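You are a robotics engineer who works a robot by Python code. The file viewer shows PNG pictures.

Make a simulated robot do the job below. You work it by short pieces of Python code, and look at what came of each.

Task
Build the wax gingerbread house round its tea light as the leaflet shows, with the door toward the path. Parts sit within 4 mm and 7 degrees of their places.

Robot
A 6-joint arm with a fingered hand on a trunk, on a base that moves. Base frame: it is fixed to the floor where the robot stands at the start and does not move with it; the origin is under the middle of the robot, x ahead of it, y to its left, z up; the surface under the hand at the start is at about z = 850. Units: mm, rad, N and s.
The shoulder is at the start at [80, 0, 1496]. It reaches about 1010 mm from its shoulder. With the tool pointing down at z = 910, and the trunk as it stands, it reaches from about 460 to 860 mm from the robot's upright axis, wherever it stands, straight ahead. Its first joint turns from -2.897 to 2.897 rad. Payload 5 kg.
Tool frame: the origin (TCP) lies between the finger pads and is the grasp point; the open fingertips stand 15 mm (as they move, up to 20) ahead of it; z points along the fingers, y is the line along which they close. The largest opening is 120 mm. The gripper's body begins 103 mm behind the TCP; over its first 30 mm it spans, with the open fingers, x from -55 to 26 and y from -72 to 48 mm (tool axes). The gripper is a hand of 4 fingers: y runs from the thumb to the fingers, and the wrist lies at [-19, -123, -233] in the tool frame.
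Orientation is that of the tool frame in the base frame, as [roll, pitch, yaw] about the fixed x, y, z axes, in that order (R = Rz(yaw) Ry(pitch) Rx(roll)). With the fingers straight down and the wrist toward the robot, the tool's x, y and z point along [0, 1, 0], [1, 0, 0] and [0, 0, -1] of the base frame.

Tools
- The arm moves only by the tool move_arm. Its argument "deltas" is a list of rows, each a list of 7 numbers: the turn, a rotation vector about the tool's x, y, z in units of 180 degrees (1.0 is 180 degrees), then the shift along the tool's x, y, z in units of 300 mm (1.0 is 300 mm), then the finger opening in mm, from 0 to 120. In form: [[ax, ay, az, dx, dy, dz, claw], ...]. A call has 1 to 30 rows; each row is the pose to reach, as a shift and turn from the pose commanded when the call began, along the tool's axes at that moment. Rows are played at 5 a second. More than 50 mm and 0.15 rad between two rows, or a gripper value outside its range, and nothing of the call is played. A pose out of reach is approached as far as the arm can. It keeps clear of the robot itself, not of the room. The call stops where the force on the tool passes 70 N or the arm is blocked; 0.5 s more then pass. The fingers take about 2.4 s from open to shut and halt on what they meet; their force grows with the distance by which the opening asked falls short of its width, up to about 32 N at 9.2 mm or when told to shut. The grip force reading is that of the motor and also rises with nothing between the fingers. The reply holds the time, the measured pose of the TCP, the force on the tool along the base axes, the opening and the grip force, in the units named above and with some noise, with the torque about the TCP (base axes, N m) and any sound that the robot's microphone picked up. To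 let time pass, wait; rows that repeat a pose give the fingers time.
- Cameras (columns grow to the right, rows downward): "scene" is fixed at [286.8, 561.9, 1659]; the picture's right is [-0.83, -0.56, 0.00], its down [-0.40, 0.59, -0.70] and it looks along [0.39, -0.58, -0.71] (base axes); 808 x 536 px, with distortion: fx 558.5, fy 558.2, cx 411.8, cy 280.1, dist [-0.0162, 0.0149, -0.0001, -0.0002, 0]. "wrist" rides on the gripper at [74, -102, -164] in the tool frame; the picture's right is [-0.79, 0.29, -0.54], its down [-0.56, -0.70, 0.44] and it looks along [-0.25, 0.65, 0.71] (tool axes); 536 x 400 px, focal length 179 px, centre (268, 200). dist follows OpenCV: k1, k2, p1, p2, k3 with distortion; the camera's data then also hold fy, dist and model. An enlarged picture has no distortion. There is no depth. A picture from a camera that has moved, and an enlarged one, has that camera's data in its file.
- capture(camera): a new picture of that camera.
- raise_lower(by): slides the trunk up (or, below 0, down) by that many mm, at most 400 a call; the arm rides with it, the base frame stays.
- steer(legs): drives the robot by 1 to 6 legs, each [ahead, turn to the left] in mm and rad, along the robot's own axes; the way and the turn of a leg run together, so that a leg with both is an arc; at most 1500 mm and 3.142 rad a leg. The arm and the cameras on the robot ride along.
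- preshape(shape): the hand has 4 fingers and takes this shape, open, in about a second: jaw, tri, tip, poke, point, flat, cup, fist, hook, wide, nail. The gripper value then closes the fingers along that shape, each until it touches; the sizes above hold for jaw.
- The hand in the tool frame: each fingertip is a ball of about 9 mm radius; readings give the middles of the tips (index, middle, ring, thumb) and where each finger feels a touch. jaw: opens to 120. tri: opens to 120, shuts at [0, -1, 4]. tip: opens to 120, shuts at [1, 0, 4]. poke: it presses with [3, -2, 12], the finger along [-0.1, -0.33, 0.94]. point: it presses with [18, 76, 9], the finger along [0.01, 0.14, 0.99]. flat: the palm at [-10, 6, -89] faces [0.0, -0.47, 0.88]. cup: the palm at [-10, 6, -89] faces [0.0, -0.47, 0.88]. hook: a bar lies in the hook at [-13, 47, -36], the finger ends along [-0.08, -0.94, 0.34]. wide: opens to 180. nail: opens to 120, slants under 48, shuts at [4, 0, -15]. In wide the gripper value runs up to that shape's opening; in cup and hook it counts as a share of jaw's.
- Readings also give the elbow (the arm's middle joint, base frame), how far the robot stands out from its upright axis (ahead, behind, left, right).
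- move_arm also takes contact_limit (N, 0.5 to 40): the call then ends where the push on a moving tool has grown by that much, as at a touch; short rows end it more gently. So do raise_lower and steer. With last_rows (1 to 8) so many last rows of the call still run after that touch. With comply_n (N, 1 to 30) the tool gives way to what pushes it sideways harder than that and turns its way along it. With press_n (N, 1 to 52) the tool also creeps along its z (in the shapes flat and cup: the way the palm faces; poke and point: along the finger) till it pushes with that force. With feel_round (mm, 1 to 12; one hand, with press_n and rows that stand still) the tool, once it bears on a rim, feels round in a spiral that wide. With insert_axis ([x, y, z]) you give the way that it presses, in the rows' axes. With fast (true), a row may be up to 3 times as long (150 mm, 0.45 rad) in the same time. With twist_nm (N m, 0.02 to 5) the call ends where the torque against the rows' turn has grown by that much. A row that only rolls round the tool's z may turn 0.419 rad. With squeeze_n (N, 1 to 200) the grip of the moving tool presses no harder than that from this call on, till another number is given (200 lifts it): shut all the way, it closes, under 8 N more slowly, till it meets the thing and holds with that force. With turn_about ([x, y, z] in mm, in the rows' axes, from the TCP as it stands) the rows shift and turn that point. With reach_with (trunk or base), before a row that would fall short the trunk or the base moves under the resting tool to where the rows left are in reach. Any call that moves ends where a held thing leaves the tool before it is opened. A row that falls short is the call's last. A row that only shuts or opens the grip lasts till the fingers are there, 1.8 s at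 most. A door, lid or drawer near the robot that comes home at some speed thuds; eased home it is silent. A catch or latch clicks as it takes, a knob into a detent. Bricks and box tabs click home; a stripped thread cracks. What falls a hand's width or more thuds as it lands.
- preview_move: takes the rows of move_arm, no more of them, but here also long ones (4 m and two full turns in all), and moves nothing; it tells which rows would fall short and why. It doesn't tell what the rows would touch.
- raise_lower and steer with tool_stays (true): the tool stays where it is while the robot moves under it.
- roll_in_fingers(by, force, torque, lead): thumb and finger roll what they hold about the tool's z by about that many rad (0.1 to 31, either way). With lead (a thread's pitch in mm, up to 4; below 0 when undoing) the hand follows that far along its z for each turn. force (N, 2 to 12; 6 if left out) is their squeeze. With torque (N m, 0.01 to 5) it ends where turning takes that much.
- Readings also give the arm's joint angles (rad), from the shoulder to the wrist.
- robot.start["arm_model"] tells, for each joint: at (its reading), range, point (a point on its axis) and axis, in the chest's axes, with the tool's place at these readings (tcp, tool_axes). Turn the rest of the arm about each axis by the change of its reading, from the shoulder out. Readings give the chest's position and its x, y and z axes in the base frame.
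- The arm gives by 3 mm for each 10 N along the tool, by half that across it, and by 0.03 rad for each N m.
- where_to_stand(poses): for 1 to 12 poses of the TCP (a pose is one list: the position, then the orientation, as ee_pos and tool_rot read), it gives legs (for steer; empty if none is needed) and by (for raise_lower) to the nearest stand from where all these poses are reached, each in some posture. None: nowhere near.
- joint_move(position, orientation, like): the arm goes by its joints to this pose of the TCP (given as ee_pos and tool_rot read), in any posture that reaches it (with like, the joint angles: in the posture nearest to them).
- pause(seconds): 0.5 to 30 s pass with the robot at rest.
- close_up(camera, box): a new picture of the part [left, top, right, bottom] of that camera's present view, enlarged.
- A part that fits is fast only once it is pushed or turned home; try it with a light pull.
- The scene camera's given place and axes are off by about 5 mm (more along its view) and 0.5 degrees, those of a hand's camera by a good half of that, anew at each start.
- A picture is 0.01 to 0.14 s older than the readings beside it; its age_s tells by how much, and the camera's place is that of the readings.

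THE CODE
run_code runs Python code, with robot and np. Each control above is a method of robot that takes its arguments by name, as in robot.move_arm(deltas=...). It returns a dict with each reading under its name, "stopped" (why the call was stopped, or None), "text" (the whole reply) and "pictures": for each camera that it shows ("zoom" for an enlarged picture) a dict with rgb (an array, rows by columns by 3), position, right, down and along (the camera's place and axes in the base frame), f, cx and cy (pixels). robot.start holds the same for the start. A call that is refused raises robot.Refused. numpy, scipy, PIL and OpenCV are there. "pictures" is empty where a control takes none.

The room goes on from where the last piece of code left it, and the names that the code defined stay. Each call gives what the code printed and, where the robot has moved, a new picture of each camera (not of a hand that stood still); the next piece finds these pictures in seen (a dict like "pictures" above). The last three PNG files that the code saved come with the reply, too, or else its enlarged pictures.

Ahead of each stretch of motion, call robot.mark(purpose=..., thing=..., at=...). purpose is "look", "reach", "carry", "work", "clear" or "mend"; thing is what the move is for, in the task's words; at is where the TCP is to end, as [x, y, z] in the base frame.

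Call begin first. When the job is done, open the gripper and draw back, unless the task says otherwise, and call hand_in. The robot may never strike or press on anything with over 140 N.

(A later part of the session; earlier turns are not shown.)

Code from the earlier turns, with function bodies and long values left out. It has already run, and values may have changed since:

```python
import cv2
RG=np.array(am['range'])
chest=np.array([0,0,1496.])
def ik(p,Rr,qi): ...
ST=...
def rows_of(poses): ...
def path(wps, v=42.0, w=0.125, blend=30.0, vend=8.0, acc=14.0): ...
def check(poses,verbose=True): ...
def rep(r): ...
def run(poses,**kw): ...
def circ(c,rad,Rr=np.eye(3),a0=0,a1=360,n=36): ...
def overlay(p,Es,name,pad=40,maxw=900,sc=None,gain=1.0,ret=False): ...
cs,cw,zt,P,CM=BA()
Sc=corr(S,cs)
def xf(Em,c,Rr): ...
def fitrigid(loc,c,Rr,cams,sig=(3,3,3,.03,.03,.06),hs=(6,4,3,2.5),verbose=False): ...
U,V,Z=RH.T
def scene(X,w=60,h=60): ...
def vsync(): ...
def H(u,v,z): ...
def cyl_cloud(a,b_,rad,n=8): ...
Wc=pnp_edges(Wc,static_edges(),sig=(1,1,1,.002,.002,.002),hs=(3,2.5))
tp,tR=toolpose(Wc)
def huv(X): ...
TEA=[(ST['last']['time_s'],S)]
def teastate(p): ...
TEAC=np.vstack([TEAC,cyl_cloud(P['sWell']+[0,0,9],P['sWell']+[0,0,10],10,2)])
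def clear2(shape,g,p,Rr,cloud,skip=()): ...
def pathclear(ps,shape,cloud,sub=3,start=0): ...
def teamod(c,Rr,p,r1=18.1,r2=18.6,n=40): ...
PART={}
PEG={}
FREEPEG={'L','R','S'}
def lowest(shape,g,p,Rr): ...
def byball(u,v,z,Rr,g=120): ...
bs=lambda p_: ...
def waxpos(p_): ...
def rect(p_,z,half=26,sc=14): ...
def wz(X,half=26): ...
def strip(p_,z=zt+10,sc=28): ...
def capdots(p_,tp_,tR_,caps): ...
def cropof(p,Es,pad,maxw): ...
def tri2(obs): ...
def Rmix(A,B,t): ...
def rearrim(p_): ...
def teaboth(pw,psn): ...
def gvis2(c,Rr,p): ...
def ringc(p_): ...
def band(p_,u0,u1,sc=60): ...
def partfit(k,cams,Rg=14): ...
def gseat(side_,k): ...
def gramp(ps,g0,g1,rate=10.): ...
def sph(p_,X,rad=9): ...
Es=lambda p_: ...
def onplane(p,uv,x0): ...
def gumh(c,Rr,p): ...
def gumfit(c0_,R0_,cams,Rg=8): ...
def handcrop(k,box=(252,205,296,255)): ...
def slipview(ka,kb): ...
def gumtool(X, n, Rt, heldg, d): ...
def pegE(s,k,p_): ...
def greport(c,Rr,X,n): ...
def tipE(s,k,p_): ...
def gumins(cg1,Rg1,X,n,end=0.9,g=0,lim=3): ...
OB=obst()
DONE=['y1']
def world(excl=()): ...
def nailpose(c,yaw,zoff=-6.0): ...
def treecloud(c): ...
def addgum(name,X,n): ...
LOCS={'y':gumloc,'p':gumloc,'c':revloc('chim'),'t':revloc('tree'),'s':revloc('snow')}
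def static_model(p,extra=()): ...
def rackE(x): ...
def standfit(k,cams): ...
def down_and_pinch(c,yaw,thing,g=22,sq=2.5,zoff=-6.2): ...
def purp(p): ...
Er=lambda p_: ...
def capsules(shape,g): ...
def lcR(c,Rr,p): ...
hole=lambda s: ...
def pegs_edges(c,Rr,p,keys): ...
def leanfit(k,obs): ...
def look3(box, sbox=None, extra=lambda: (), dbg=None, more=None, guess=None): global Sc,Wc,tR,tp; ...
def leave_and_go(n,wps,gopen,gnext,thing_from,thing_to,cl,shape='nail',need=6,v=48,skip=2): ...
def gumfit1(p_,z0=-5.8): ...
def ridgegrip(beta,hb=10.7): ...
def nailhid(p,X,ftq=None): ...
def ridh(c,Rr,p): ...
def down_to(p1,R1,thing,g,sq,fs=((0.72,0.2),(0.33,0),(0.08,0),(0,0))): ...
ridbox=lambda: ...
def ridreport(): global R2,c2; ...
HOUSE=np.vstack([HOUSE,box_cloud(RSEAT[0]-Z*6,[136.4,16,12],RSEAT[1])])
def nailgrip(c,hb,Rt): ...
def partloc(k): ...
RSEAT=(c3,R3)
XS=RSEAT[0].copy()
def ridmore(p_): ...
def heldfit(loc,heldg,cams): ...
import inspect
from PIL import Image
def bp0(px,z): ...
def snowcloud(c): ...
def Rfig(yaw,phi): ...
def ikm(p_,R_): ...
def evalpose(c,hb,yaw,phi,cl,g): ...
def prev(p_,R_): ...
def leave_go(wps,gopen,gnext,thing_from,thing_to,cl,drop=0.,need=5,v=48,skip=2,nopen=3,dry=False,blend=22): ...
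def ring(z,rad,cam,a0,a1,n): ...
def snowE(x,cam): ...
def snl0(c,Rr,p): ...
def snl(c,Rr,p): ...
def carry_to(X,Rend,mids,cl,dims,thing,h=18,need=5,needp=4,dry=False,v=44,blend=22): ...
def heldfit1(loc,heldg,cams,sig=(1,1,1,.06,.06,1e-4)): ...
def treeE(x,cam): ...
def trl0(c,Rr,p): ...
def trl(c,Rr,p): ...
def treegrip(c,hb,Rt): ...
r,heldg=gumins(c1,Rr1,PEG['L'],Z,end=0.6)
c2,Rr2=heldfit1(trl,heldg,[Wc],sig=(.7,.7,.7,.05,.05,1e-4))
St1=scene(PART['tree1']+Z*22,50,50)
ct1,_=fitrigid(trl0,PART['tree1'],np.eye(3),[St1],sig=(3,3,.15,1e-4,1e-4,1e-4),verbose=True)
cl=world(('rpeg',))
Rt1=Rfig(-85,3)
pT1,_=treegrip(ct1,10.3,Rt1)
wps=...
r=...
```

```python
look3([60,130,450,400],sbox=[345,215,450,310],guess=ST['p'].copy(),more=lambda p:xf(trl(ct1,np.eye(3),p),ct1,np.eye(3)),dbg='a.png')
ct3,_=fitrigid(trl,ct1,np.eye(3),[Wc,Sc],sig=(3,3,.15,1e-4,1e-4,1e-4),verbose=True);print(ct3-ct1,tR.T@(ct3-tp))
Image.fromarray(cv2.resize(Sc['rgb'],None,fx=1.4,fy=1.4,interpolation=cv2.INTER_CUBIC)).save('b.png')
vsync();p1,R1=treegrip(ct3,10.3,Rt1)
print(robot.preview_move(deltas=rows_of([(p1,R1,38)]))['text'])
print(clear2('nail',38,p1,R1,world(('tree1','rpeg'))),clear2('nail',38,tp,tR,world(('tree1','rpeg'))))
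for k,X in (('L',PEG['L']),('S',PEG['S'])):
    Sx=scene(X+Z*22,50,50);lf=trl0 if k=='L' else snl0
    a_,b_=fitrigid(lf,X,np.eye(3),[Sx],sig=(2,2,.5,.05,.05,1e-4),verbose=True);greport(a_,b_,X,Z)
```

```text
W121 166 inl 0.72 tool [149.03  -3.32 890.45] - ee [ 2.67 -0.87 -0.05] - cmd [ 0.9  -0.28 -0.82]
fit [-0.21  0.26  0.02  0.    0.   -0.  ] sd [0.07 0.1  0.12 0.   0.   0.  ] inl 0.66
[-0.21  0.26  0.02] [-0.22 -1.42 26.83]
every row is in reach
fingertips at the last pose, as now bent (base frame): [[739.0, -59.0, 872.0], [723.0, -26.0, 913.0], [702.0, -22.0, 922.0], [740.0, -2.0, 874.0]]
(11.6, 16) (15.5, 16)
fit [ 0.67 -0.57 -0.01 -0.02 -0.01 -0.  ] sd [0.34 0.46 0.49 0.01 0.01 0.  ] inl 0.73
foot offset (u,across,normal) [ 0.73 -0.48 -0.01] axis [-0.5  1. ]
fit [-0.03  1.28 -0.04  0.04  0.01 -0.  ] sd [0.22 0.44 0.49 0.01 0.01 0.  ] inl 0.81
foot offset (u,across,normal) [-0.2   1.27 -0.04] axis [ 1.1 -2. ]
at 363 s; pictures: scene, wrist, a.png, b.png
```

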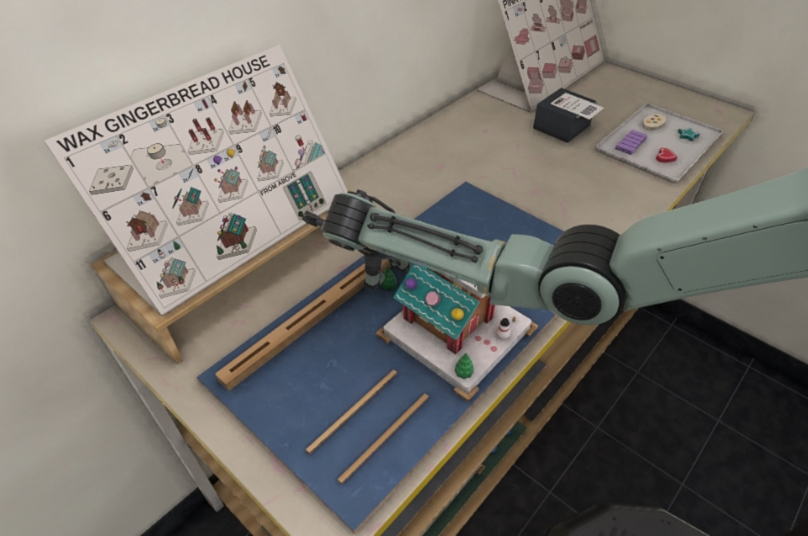

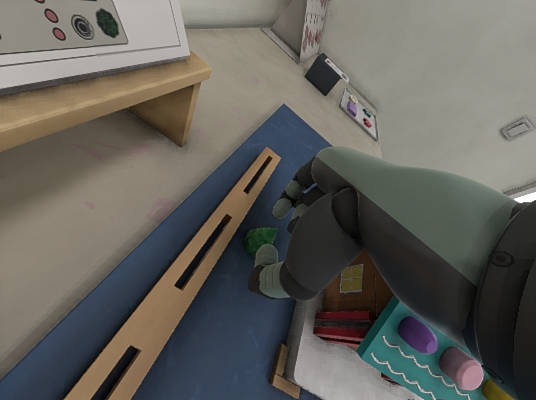

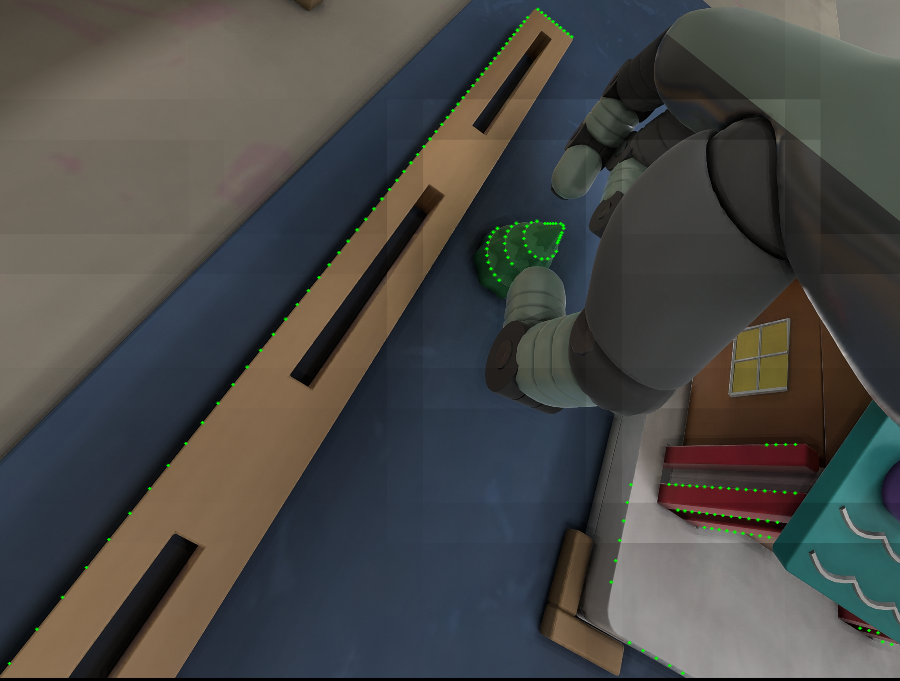

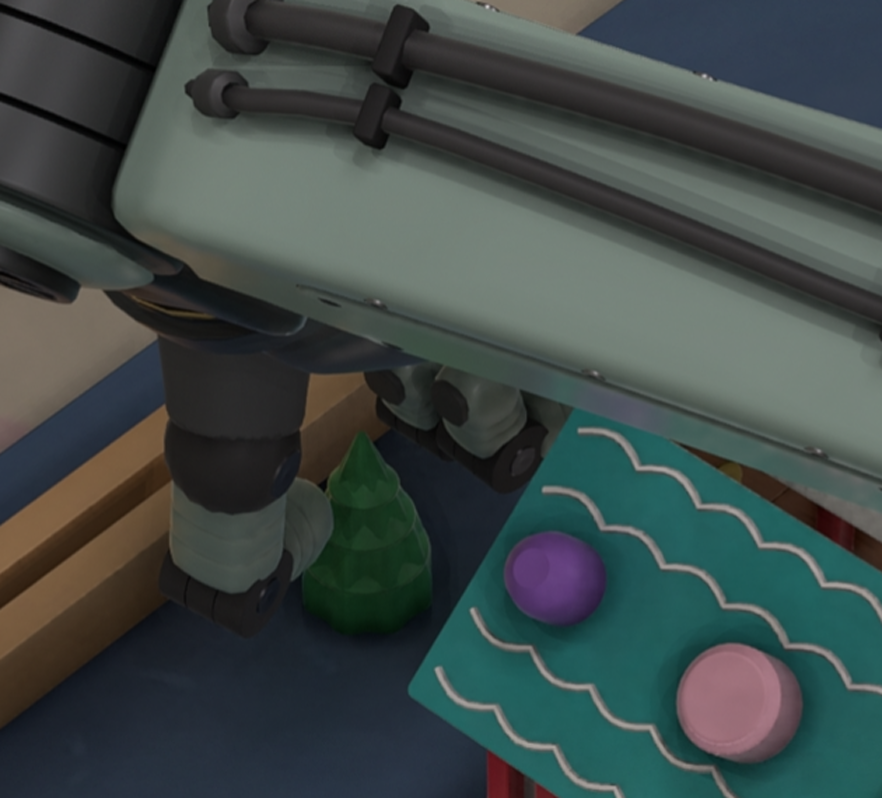

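```python
r=down_to(p1,R1,'tree (behind the house)',38,4.5,fs=((0.75,0.2),(0.38,0),(0.1,0),(0,0)));print(r['fingertips'],r['chest position'])
```

```text
t 365.5 pos [738.4, -30.8, 857.4] err [-2.8  1.5 -0.9] [ 0.1   0.19 -0.05] F [-0.5, 0.5, 1.5] T [-0.02, -0.01, 0.01] open 21.2 gf 3.9 
   | touch: [[4.5, 13.0, -13.1], -, -, [1.5, -15.3, -12.9]]
   | joints allow a turn about the tool's z of: [0.175, -2.967]
[[4.6, 19.1, -14.2], [-10.5, -3.9, -63.1], [-33.4, -8.8, -72.4], [2.6, -21.7, -15.8]] [-0.3, 0.3, 1441.2]
at 365 s; pictures: scene, wrist
```

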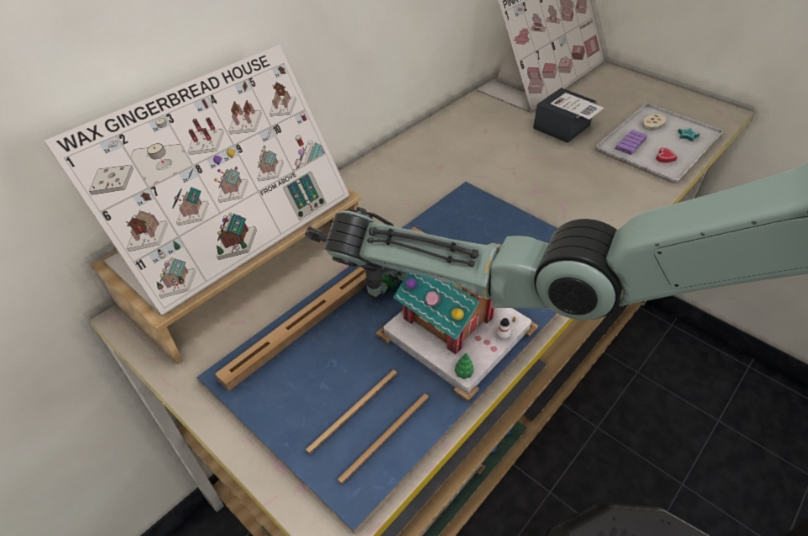

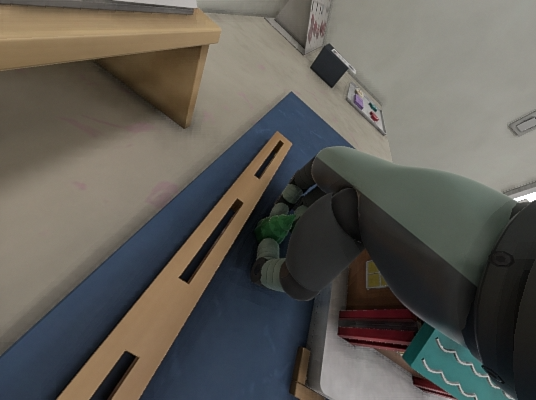

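```python
DONE.append('tree1')
look3([60,120,450,400],sbox=[345,240,450,310],guess=ST['p'].copy())
c_,R_=fitrigid(trl,ct3,np.eye(3),[Wc],sig=(2,2,.4,.06,.06,1e-4),hs=(8,6,4,3,2.5),verbose=True);print(c_-ct3,R_[:,2])
heldg=(tR.T@(c_-tp),tR.T@R_);print(heldg[0],heldg[1][:,2])
overlay(Wc,[xf(trl(c_,R_,Wc),c_,R_)],'a.png',maxw=700,pad=100)
cl=world(('rpeg',))
midsR=[(c_+Z*85+U*2,0.0),(H(135,-75,975),0.2),(H(50,-125,975),0.6),(H(-85,-128,950),1.0),(H(-106,-92,915),1.0)]
r=carry_to(PEG['R'],Rfig(-34,3),midsR,cl,(28,28,46),'tree (right)',dry=True,v=46,blend=28)
for yaw in (-37,-35,-34,-33,-31):
    p2,R2=gumtool(PEG['R'],Z,Rfig(yaw,3),heldg,0.5);print(yaw,[clear2('nail',g,p2+Z*h,R2,cl[(cl[:,2]>886.5)&(np.linalg.norm((cl-PEG['R'])[:,:2],axis=1)>4)]) for g in (25,35) for h in (0,18,40)])
```

```text
W122 135 inl 0.76 tool [148.12  -2.87 857.75] - ee [ 3.03 -1.51  0.35] - cmd [ 0.26  0.02 -0.55]
fit [ 0.6   0.3   0.02 -0.01  0.    0.  ] sd [0.2  0.28 0.35 0.01 0.01 0.  ] inl 0.88
[0.6  0.3  0.02] [0.   0.01 1.  ]
[ 2.94 -1.08 -5.76] [ 0.06 -0.   -1.  ]
rows 14 ikerr 0.00 maxdq 0.20 margin 0.26 [ 0.06 -0.16  0.    2.13 -0.34 -1.42  0.64]
[12.0, 13.3, 25.0, 32.9, 30.8, 7.4, 6.9, 22.5, 23.7, 30.1, 39.7, 29.1, 17.7, 12.7] 
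 [15.4, 15.7, 39.3, 57.1, 44.9, 37.0, 37.7, 41.3, 40.6, 38.8, 35.7, 21.1, 10.1, 5.1]
NOT RUN
-37 [(6.2, 4), (11.9, 4), (12.4, 0), (7.4, 4), (11.5, 4), (14.1, 0)]
-35 [(6.3, 4), (12.8, 4), (11.7, 0), (8.3, 4), (12.4, 4), (13.4, 0)]
-34 [(6.3, 4), (13.2, 4), (11.4, 0), (8.8, 4), (12.9, 4), (13.1, 0)]
-33 [(6.4, 4), (13.7, 4), (11.1, 0), (9.2, 4), (13.3, 4), (12.7, 0)]
-31 [(6.4, 4), (13.7, 4), (10.5, 0), (10.2, 4), (14.2, 4), (12.0, 0)]
at 365 s; pictures: a.png
```

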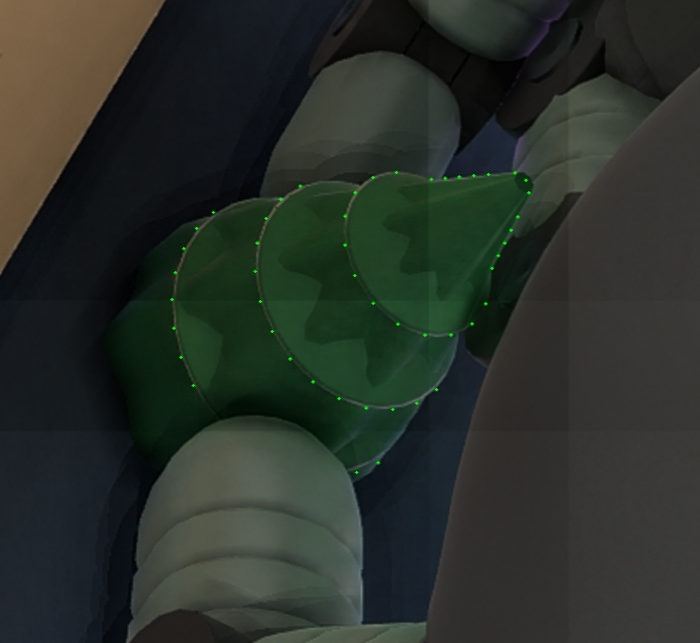

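```python
midsR=[(c_+Z*88+U*3,0.0),(H(142,-90,982),0.2),(H(55,-145,980),0.6),(H(-80,-135,950),1.0),(H(-106,-92,916),1.0)]
vsync();p2,R2=gumtool(PEG['R'],Z,Rfig(-33.5,3),heldg,18)
print(robot.preview_move(deltas=rows_of([(H(55,-145,980),Rfig(-55,3),0),(H(-80,-135,950),R2,0),(p2,R2,0),(p2-Z*18,R2,0)]))['text'].split('\n')[0])
r=carry_to(PEG['R'],Rfig(-33.5,3),midsR,cl,(28,28,46),'tree (right)',v=46,blend=28,need=11,h=19)
if r: print(r['fingertips'],r['chest position'])
```

```text
every row is in reach
rows 15 ikerr 0.00 maxdq 0.19 margin 0.25 [ 0.06 -0.16  0.    2.14 -0.33 -1.42  0.63]
[12.0, 13.4, 24.5, 35.2, 48.8, 33.4, 23.2, 28.4, 40.3, 37.3, 40.4, 42.5, 28.5, 18.2, 13.4] 
 [15.2, 15.2, 37.1, 64.2, 60.1, 55.3, 54.5, 55.1, 57.9, 51.8, 44.8, 36.1, 20.5, 10.8, 5.2]
t 368.9 pos [490.3, -72.9, 900.2] err [-3.   0.2  1.8] [0.65 0.25 0.41] F [-0.5, -0.3, -0.1] T [-0.03, 0.03, 0.0] open 20.6 gf 4.3 
   | touch: [[5.4, 12.5, -12.5], -, -, [1.8, -14.2, -12.8]]
   | joints allow a turn about the tool's z of: [0.873, -2.094]
[[4.6, 19.1, -14.2], [-11.2, -4.6, -66.3], [-33.0, -5.8, -74.9], [2.6, -21.7, -15.8]] [0.0, 0.3, 1441.2]
at 369 s; pictures: scene, wrist
```

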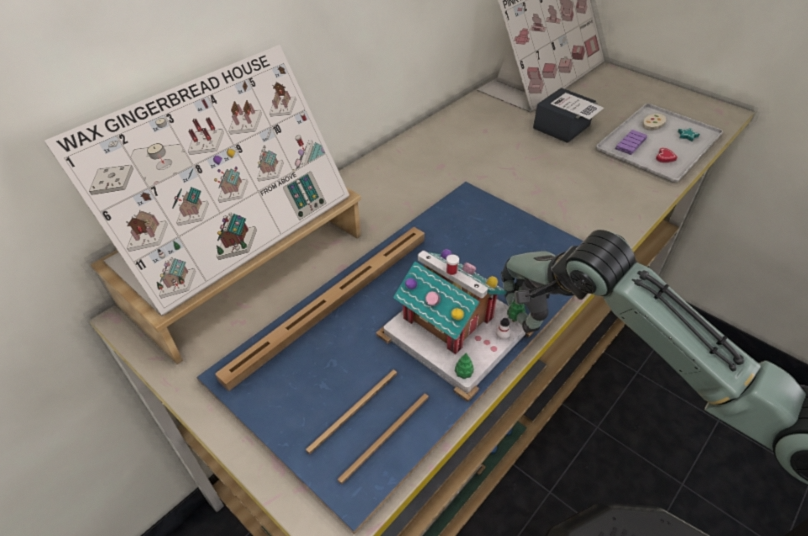

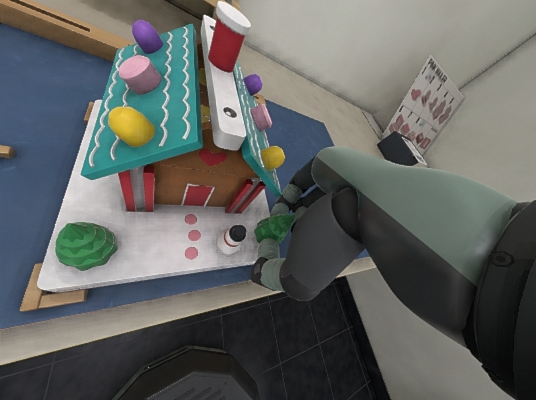

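```python
FREEPEG.discard('R')
look3([20,5,330,305],sbox=[485,285,545,345],guess=ST['p'].copy(),more=ridmore,dbg='a.png')
c1,Rr1=heldfit1(trl,heldg,[Wc,Sc],sig=(.8,.8,.8,.05,.05,1e-4));greport(c1,Rr1,PEG['R'],Z)
overlay(Wc,[xf(trl(c1,Rr1,Wc),c1,Rr1)],'b.png',maxw=700,pad=130)
overlay(Sc,[xf(trl(c1,Rr1,Sc),c1,Rr1),np.c_[np.array([PEG['R']+Z*z for z in (0,4,8,12)]),np.tile(Z,(4,1))]],'c.png',maxw=700,pad=100)
```

```text
W123 404 inl 0.71 tool [-94.42 -74.42 899.97] - ee [ 1.42  0.65 -0.23] - cmd [-1.56  0.89  1.58]
fit [ 0.18 -0.36 -0.47  0.   -0.   -0.  ] sd [0.26 0.36 0.56 0.01 0.01 0.  ] inl 0.58
in tool [ 2.12 -0.48 -4.52] axis in tool [ 0.07  0.02 -1.  ] was [ 2.94 -1.08 -5.76] [ 0.06 -0.01 -1.  ]
foot offset (u,across,normal) [-1.57 -0.3  19.3 ] axis [ 1.8 -0.9]
at 369 s; pictures: a.png, b.png, c.png
```

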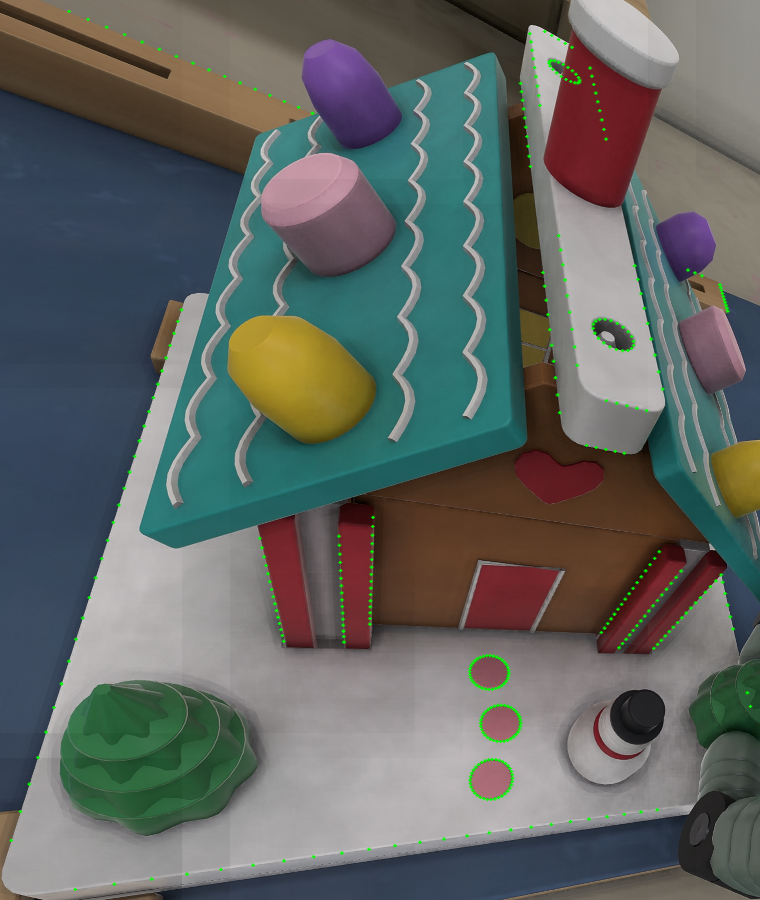

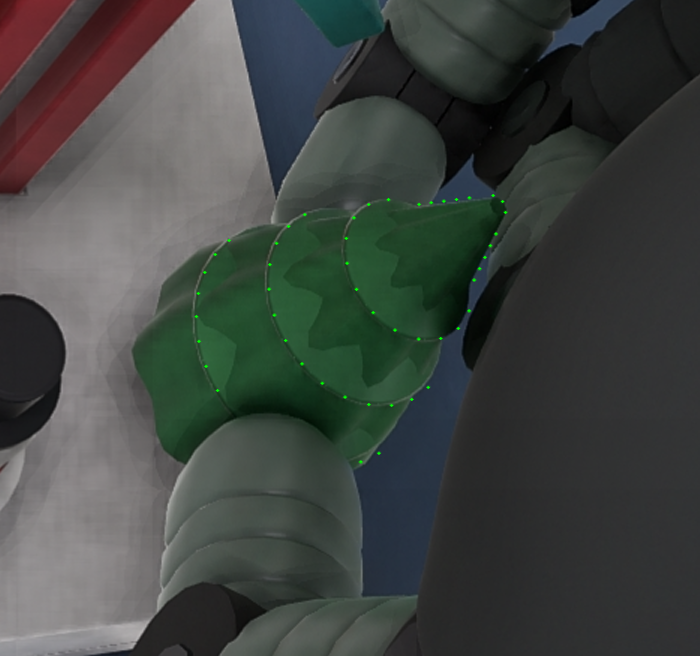

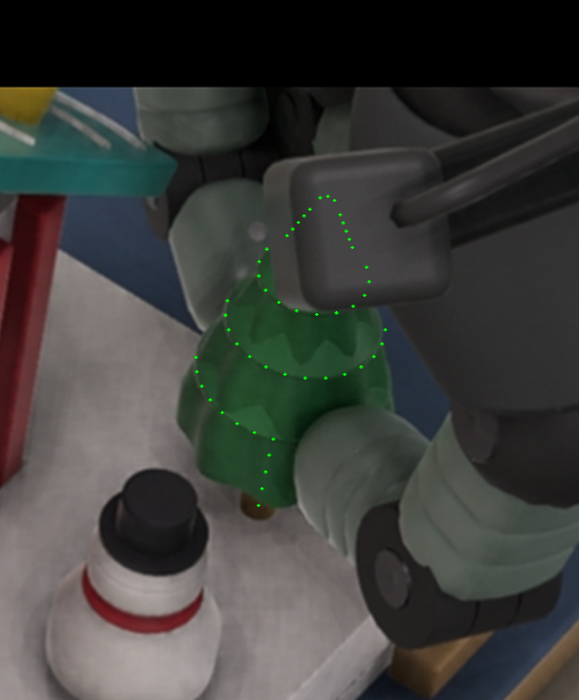

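```python
Rr1=Rmix(Rr1,tR@heldg[1],0.3)
r,heldg=gumins(c1,Rr1,PEG['R'],Z,end=0.4)
print(r['stopped'],r['fingertips'])
```

```text
t 370.4 pos [491.0, -72.5, 881.6] err [-2.4 -0.3  0.5] [0.1  0.01 0.05] F [-0.2, -1.1, 0.9] T [0.02, 0.02, 0.01] open 20.6 gf 5.2 
   | touch: [[5.5, 13.6, -12.2], -, -, [2.1, -13.9, -12.2]]
   | joints allow a turn about the tool's z of: [1.047, -2.094]
None [[4.6, 19.1, -14.2], [-11.2, -4.6, -66.3], [-33.0, -5.8, -74.9], [2.6, -21.7, -15.8]]
at 370 s; pictures: scene, wrist
```

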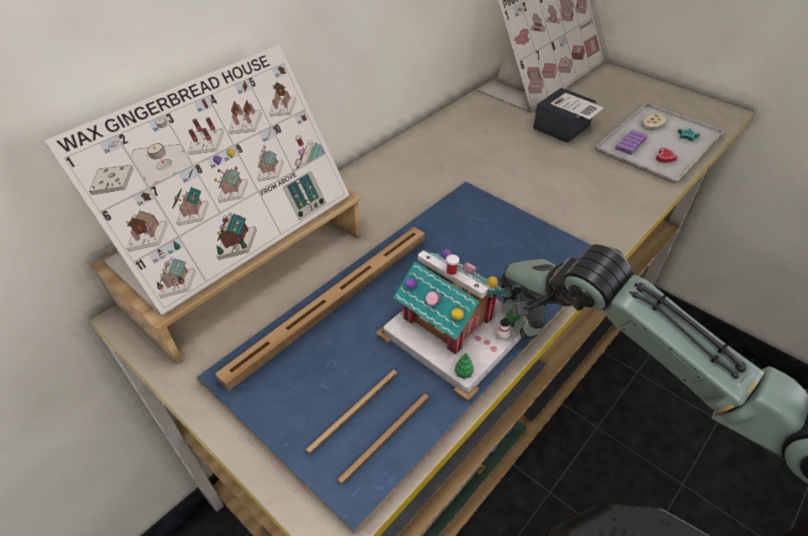

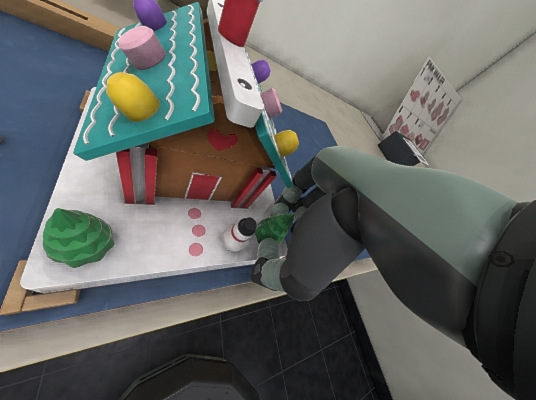

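```python
look3([10,0,330,305],sbox=[485,295,545,350],guess=ST['p'].copy(),more=ridmore)
c2,Rr2=heldfit1(trl,heldg,[Wc,Sc],sig=(.8,.8,.8,.05,.05,1e-4));greport(c2,Rr2,PEG['R'],Z)
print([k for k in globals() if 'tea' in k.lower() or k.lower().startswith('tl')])
hh=huv(HOUSE) if False else np.c_[(HOUSE-H(0,0,0))@U,(HOUSE-H(0,0,0))@V,HOUSE[:,2]]
m_=(np.abs(hh[:,0]-15)<4)&(hh[:,2]>960)&(np.abs(hh[:,1])<35)
import matplotlib
matplotlib.use('Agg');import matplotlib.pyplot as plt
fig,ax=plt.subplots(1,2,figsize=(12,5));ax[0].plot(hh[m_,1],hh[m_,2],'.');ax[0].axis('equal');ax[0].grid()
m_=(np.abs(hh[:,1]-12)<3);ax[1].plot(hh[m_,0],hh[m_,2],'.');ax[1].axis('equal');ax[1].grid();fig.savefig('a.png')
```

```text
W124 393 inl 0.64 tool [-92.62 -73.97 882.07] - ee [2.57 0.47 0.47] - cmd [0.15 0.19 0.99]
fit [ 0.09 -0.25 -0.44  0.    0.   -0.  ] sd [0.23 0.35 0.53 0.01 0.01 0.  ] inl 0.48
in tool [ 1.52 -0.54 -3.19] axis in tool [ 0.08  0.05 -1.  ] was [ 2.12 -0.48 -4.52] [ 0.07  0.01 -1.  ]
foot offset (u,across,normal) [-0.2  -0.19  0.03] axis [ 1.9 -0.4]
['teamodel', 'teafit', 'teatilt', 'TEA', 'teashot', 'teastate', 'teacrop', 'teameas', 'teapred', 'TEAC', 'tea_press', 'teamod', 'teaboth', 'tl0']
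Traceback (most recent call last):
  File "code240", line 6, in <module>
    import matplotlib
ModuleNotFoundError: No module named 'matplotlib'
at 370 s; pictures: 3453_zoom.png, 3454_zoom.png, 3455_zoom.png
```

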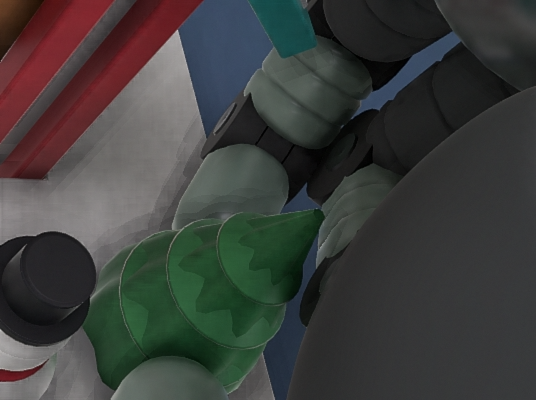

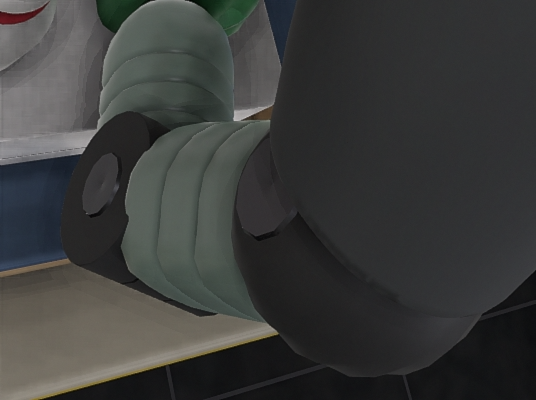

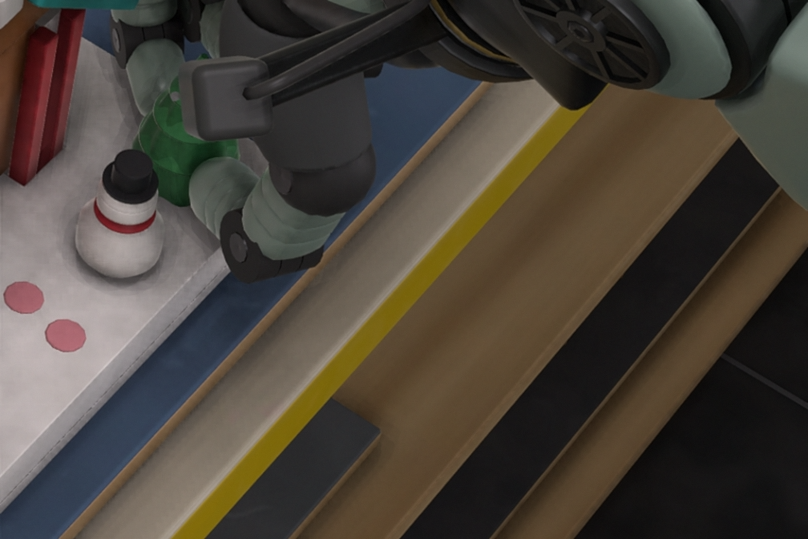

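```python
print(TEA,TEAC)
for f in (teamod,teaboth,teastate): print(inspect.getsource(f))
m_=(np.abs(hh[:,0]-15)<3)&(hh[:,2]>975)&(hh[:,1]>0)&(hh[:,1]<28)
print(np.unique(hh[m_][:,1:].round(0),axis=0).tolist())
print(huv(RSEAT[0]))
```

```text
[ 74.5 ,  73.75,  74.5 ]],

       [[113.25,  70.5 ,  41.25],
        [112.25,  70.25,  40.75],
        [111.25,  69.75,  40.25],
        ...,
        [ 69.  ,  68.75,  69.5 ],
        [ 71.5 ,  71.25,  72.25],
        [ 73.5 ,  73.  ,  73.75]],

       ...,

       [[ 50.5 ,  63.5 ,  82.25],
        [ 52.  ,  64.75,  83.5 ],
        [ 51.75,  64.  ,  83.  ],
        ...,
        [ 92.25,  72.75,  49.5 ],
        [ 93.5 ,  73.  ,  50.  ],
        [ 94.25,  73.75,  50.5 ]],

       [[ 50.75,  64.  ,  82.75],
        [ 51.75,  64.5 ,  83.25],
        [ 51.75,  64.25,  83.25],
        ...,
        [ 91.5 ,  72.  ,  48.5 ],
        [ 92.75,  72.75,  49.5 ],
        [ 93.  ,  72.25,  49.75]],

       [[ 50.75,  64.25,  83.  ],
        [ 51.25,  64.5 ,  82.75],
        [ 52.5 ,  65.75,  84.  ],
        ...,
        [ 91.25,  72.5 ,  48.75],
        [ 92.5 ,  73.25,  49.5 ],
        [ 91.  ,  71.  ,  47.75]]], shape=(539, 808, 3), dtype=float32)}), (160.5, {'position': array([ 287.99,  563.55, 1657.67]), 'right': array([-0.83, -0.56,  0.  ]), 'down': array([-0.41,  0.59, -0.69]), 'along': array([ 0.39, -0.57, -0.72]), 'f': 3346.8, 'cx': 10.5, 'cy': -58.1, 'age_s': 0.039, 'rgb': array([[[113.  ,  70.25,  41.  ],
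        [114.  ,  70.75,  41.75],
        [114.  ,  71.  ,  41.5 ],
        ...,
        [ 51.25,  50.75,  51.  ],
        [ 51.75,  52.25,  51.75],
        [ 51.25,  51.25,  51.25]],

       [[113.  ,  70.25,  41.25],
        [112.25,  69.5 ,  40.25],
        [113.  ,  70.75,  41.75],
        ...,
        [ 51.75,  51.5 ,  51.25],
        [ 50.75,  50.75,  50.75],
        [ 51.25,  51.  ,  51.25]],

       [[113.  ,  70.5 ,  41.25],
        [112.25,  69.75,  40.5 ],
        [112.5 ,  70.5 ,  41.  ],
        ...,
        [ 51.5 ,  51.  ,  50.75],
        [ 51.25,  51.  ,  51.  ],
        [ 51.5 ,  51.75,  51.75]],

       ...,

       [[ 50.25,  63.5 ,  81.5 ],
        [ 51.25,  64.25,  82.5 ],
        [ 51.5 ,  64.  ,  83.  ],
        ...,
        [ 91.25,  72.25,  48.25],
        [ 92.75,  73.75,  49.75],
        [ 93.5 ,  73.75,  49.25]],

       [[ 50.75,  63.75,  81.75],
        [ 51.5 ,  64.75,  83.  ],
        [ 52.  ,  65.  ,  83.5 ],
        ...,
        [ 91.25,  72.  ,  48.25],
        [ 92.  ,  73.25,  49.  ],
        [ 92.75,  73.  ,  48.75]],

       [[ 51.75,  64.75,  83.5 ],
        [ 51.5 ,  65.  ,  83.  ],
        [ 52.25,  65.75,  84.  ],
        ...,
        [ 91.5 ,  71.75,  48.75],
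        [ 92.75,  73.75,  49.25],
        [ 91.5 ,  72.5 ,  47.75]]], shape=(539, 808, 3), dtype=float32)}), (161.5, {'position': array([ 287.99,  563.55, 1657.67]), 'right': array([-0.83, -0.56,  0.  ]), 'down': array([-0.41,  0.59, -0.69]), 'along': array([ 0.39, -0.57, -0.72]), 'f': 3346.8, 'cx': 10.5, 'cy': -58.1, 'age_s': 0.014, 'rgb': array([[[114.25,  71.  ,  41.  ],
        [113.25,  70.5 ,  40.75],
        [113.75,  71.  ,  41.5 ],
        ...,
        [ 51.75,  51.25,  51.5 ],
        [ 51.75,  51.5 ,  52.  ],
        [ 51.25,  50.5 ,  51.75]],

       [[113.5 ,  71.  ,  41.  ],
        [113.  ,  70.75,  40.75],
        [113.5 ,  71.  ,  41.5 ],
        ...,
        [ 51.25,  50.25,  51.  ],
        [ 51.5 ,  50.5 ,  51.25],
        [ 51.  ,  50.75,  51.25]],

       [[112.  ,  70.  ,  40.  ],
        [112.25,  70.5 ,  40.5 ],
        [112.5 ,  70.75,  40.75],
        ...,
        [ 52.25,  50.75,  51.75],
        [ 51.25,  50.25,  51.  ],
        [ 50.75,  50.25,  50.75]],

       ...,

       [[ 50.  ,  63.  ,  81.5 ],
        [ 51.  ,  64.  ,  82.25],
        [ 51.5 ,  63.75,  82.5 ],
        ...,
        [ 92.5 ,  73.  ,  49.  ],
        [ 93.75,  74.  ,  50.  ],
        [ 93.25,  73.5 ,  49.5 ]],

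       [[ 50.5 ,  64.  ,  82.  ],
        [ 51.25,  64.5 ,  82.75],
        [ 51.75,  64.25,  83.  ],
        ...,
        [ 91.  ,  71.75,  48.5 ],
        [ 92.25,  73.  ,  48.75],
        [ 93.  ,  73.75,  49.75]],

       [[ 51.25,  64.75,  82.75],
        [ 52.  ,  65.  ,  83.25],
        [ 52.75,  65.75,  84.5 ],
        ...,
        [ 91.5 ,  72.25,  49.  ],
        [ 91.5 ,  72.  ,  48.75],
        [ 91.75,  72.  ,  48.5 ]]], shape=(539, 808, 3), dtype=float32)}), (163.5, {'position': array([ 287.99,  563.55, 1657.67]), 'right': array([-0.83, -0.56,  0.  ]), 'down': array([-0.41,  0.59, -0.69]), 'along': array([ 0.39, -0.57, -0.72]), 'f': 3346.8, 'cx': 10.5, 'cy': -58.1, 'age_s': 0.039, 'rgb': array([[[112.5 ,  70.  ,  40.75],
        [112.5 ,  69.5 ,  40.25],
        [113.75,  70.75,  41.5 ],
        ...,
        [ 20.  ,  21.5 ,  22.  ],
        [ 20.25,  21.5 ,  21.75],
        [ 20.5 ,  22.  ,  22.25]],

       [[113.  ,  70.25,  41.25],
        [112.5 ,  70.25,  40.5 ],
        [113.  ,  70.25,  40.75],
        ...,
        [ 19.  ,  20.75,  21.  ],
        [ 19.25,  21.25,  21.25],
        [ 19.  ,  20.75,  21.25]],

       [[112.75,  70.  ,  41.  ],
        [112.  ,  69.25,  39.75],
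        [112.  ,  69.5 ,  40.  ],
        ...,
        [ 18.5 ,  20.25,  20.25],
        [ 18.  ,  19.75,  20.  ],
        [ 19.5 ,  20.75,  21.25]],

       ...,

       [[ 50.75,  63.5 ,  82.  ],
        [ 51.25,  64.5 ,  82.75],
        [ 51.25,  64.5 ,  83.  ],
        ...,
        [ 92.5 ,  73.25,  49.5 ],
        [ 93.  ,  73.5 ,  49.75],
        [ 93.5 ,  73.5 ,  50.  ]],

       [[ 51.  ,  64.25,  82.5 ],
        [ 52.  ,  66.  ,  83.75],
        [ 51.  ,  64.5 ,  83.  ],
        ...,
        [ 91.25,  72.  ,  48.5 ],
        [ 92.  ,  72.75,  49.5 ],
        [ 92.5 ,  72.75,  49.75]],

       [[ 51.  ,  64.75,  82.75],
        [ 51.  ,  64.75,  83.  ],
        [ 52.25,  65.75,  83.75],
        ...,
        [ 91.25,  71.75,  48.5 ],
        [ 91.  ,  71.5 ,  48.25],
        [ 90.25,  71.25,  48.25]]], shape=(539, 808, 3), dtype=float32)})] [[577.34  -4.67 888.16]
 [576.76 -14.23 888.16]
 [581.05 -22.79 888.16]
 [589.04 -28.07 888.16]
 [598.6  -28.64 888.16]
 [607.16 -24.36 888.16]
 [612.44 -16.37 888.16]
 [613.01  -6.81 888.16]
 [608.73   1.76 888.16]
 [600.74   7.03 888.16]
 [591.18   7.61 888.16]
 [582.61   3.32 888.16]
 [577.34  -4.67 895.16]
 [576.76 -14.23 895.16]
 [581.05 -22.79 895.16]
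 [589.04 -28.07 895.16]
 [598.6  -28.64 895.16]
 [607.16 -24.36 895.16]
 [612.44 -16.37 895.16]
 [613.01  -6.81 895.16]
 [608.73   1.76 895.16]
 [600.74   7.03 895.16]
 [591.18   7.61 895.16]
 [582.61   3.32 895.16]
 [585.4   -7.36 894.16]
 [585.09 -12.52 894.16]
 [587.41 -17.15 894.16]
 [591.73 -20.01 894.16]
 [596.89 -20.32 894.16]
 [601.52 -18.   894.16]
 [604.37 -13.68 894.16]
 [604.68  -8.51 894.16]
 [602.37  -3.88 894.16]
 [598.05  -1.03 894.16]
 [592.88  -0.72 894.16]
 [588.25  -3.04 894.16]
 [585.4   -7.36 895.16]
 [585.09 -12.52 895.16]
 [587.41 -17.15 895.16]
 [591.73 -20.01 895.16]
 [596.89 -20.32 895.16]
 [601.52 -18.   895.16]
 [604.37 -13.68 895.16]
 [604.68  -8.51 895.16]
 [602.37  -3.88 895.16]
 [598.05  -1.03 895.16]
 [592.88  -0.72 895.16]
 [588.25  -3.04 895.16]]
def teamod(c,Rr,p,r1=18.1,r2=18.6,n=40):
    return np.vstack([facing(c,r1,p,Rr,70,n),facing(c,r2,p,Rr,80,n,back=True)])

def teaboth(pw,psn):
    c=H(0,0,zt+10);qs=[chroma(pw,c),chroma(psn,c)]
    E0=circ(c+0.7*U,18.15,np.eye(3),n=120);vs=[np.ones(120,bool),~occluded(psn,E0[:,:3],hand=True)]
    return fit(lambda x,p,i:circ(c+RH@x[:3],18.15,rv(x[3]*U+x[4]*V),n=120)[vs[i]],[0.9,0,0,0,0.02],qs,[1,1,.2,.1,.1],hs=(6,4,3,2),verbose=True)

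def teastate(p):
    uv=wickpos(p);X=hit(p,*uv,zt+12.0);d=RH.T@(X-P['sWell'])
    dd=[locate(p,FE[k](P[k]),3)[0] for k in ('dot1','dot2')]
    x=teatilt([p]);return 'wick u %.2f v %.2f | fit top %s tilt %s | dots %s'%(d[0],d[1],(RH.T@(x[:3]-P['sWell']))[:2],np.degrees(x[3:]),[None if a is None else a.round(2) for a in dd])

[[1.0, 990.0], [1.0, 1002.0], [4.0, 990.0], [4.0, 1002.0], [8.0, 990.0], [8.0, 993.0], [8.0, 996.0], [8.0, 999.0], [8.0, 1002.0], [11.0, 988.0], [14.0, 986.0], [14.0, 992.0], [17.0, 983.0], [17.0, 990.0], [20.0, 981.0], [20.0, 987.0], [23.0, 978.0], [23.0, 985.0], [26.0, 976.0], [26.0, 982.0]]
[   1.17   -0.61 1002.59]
at 370 s; pictures: none, as the robot has not moved
```

```python
OB['treeR']=treecloud(PEG['R']);OB.pop('pegs',None);cl=world(('rpeg',))
res=[]
for zc in (1150,1175,1200):
  for yaw in (-20,-33,-48,-60):
    for phi in (3,15,28):
        Rr=Rfig(yaw,phi);uc=-18-(zc-895)*0.32;cam=H(uc,9.3+(zc-989)*0.105,zc);p_=cam-Rr@[74,-102,-164]
        q,e=ik(p_,Rr,ST['q']);J=[0,1,3,4,5,6];mg=np.minimum(q-RG[:,0],RG[:,1]-q)[J].min()
        res.append((zc,yaw,phi,huv(p_).round(0).tolist(),round(e),round(float(mg),2),clear2('nail',40,p_,Rr,cl[::3])[0]))
for r_ in res: print(r_)
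```

```text
(1150, -20, 3, [-26.0, -70.0, 982.0], 0, 0.41, 6.1)
(1150, -20, 15, [-14.0, -36.0, 972.0], 0, 0.44, -3.1)
(1150, -20, 28, [0.0, 2.0, 970.0], 0, 0.48, -10.3)
(1150, -33, 3, [-50.0, -84.0, 982.0], 0, 0.35, 17.2)
(1150, -33, 15, [-30.0, -54.0, 972.0], 0, 0.39, -1.8)
(1150, -33, 28, [-8.0, -20.0, 970.0], 0, 0.43, -9.3)
(1150, -48, 3, [-80.0, -93.0, 982.0], 0, 0.25, 37.4)
(1150, -48, 15, [-53.0, -69.0, 972.0], 0, 0.34, 6.3)
(1150, -48, 28, [-23.0, -42.0, 970.0], 0, 0.38, -10.8)
(1150, -60, 3, [-105.0, -95.0, 982.0], 0, 0.14, 53.7)
(1150, -60, 15, [-74.0, -77.0, 972.0], 0, 0.32, 20.6)
(1150, -60, 28, [-39.0, -56.0, 970.0], 0, 0.36, -5.6)
(1175, -20, 3, [-34.0, -67.0, 1007.0], 0, 0.33, 27.8)
(1175, -20, 15, [-22.0, -33.0, 997.0], 0, 0.37, 12.6)
(1175, -20, 28, [-8.0, 5.0, 995.0], 0, 0.41, -0.1)
(1175, -33, 3, [-58.0, -82.0, 1007.0], 0, 0.27, 36.7)
(1175, -33, 15, [-38.0, -51.0, 997.0], 0, 0.32, 19.8)
(1175, -33, 28, [-16.0, -17.0, 995.0], 0, 0.36, -1.6)
(1175, -48, 3, [-88.0, -91.0, 1007.0], 0, 0.17, 54.2)
(1175, -48, 15, [-61.0, -66.0, 997.0], 0, 0.27, 26.3)
(1175, -48, 28, [-31.0, -39.0, 995.0], 0, 0.31, 5.6)
(1175, -60, 3, [-113.0, -92.0, 1007.0], 0, 0.06, 70.1)
(1175, -60, 15, [-82.0, -74.0, 997.0], 0, 0.26, 38.6)
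(1175, -60, 28, [-47.0, -54.0, 995.0], 0, 0.29, 11.7)
(1200, -20, 3, [-42.0, -65.0, 1032.0], 0, 0.24, 53.1)
(1200, -20, 15, [-30.0, -31.0, 1022.0], 0, 0.31, 25.0)
(1200, -20, 28, [-16.0, 8.0, 1020.0], 0, 0.34, -4.2)
(1200, -33, 3, [-66.0, -79.0, 1032.0], 0, 0.19, 60.8)
(1200, -33, 15, [-46.0, -48.0, 1022.0], 0, 0.25, 36.3)
(1200, -33, 28, [-24.0, -14.0, 1020.0], 0, 0.29, 17.1)
(1200, -48, 3, [-96.0, -88.0, 1032.0], 0, 0.09, 75.6)
(1200, -48, 15, [-69.0, -64.0, 1022.0], 0, 0.21, 46.7)
(1200, -48, 28, [-39.0, -37.0, 1020.0], 0, 0.24, 25.9)
(1200, -60, 3, [-121.0, -90.0, 1032.0], 3, 0.0, 89.3)
(1200, -60, 15, [-90.0, -71.0, 1022.0], 0, 0.18, 56.9)
(1200, -60, 28, [-55.0, -51.0, 1020.0], 0, 0.22, 31.1)
at 370 s; pictures: none, as the robot has not moved
```

```python
res=[]
for zc in (1200,1215,1230,1245):
  for sl in (0.32,0.4):
    for yaw in (-15,-25,-33,-42,-50):
      for phi in (-8,0,8):
        Rr=Rfig(yaw,phi);cam=H(-18-(zc-895)*sl,9.3+(zc-989)*0.105,zc);p_=cam-Rr@[74,-102,-164]
        q,e=ik(p_,Rr,ST['q']);J=[0,1,3,4,5,6];mg=np.minimum(q-RG[:,0],RG[:,1]-q)[J].min()
        if e<0.5 and mg>0.07: res.append((clear2('nail',40,p_,Rr,cl[::3])[0],zc,sl,yaw,phi,huv(p_).round(0).tolist(),round(float(mg),2)))
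res.sort(reverse=True)
for r_ in res[:12]: print(r_)
vsync()
for r_ in res[:3]:
    print(robot.preview_move(deltas=rows_of([(H(*r_[5]),Rfig(r_[3],r_[4]),40)]))['text'].split('\n')[0])
```

```text
(93.5, 1215, 0.32, -25, -8, [-69.0, -97.0, 1063.0], 0.07)
(92.4, 1230, 0.32, -15, -8, [-52.0, -85.0, 1078.0], 0.08)
(91.6, 1230, 0.4, -42, 8, [-110.0, -71.0, 1057.0], 0.07)
(90.1, 1215, 0.4, -15, -8, [-72.0, -86.0, 1063.0], 0.11)
(89.0, 1245, 0.32, -33, 8, [-72.0, -62.0, 1072.0], 0.09)
(88.5, 1215, 0.4, -50, 8, [-119.0, -78.0, 1042.0], 0.08)
(87.7, 1230, 0.32, -25, 0, [-64.0, -76.0, 1066.0], 0.09)
(87.5, 1245, 0.4, -25, 8, [-87.0, -53.0, 1072.0], 0.09)
(87.1, 1200, 0.32, -33, -8, [-82.0, -105.0, 1048.0], 0.07)
(86.8, 1200, 0.4, -25, -8, [-88.0, -99.0, 1048.0], 0.11)
(86.6, 1215, 0.4, -33, 0, [-101.0, -85.0, 1051.0], 0.08)
(85.8, 1200, 0.4, -42, 0, [-114.0, -92.0, 1036.0], 0.08)
every row is in reach
every row is in reach
every row is in reach
at 370 s; pictures: scene, wrist
```

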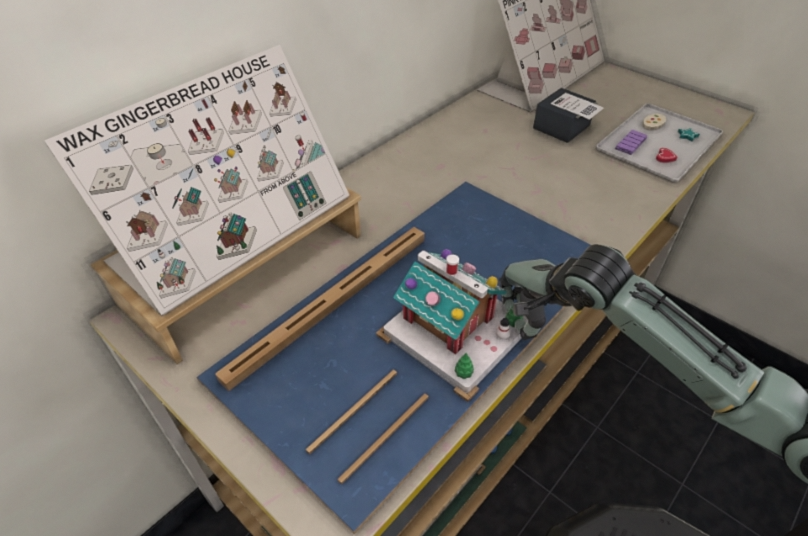

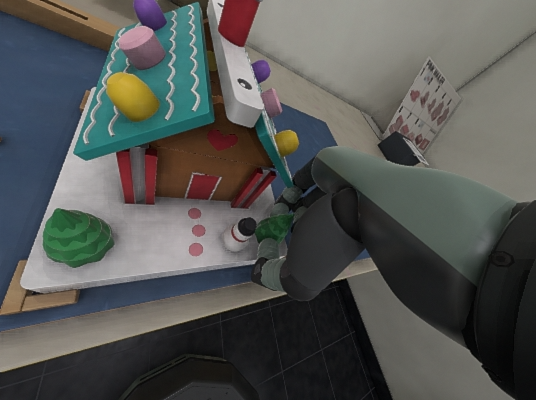

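```python
Re=Rfig(-24,-6);zc=1215;pe=H(-18-(zc-895)*0.35,9.3+(zc-989)*0.105,zc)-Re@[74,-102,-164]
vsync();sav=dict(ST);p0=tp.copy();R0_=tR.copy();ST['g']=34
ps=path([(p0+Z*35-U*2-V*3,R0_,34),(p0+Z*85-U*6-V*24,Rmix(R0_,Re,0.15),40),(pe,Re,46)],v=48,w=0.14,blend=20,vend=12,acc=20);w,q=check(ps)
hc=pathclear(ps,'nail',cl);print(hc,huv(pe));ST.update(sav)
if w<0.5 and min(hc[1:])>4:
    robot.mark(purpose='clear',thing='tree (right)',at=pe.tolist())
    r=run([(p0,R0_,34)]+ps,squeeze_n=200)
```

```text
rows 6 ikerr 0.00 maxdq 0.15 margin 0.09 [ 0.07  0.14  0.    2.36 -0.38 -1.92  0.2 ]
[3.1, 11.4, 32.9, 51.9, 72.6, 86.4] [ -73.72  -91.35 1059.63]
t 373.1 pos [508.5, -92.8, 1056.0] err [-1.6 -1.1 -3.6] [ 0.14  0.49 -0.26] F [0.4, 0.5, 0.0] T [-0.02, -0.03, -0.01] open 46.8 gf 0.2 
   | joints allow a turn about the tool's z of: [0.349, -0.873]
at 373 s; pictures: scene, wrist
```

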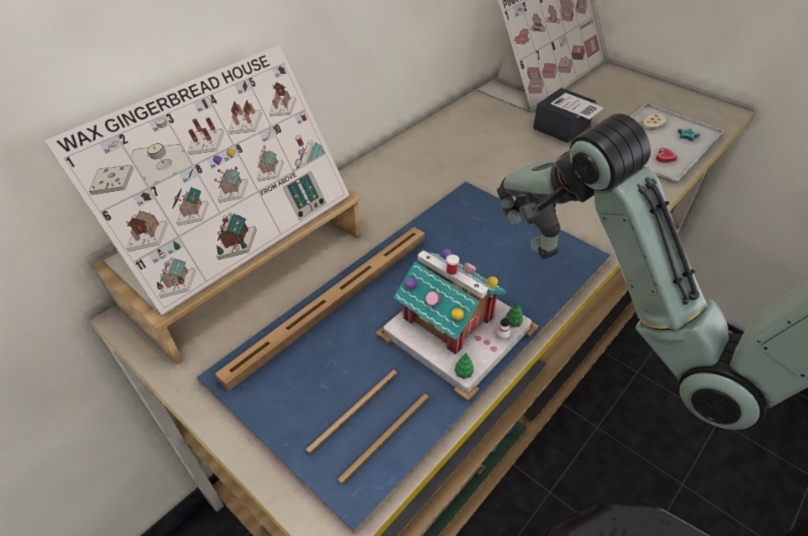

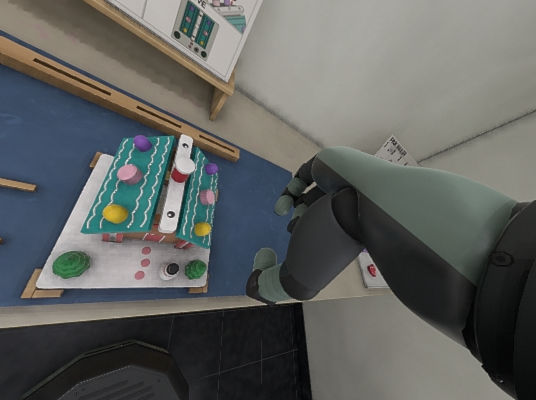

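```python
look3([10,80,260,310],sbox=[375,235,545,400],guess=ST['p'].copy(),more=ridmore)
print('cam',huv(Wc['position']))
for nm,X,lf in (('tree L',PEG['L'],trl0),('snowman',PEG['S'],snl0),('tree R',PEG['R'],trl0),('chimney',XS,LOCS['c'])):
    a_,b_=fitrigid(lf,X,np.eye(3),[Wc,Sc],sig=(2,2,2,.05,.05,1e-4));print(nm,end=' ');greport(a_,b_,X,Z)
Image.fromarray(Sc['rgb']).save('a.png')
Image.fromarray(Wc['rgb']).resize((1100,1012)).save('b.png')
E=circ(H(0.7,0,zt+10),18.15,np.eye(3),n=60)
overlay(Wc,[E,np.r_[H(0.7,0,zt+12),Z][None]],'c.png',maxw=900,pad=60)
```

```text
W125 417 inl 0.86 tool [ -73.28  -92.36 1057.94] - ee [1.9  0.05 1.94] - cmd [ 0.32 -1.06 -1.7 ]
cam [-128.82   30.6  1211.97]
tree L foot offset (u,across,normal) [0.68 1.12 0.79] axis [-1.  -1.1]
snowman foot offset (u,across,normal) [-0.22  1.01 -0.04] axis [ 1.  -1.3]
tree R foot offset (u,across,normal) [-0.09 -0.32 -0.37] axis [ 1.2 -0.1]
chimney foot offset (u,across,normal) [0.14 0.07 0.43] axis [-0.5  0.4]
at 373 s; pictures: a.png, b.png, c.png
```

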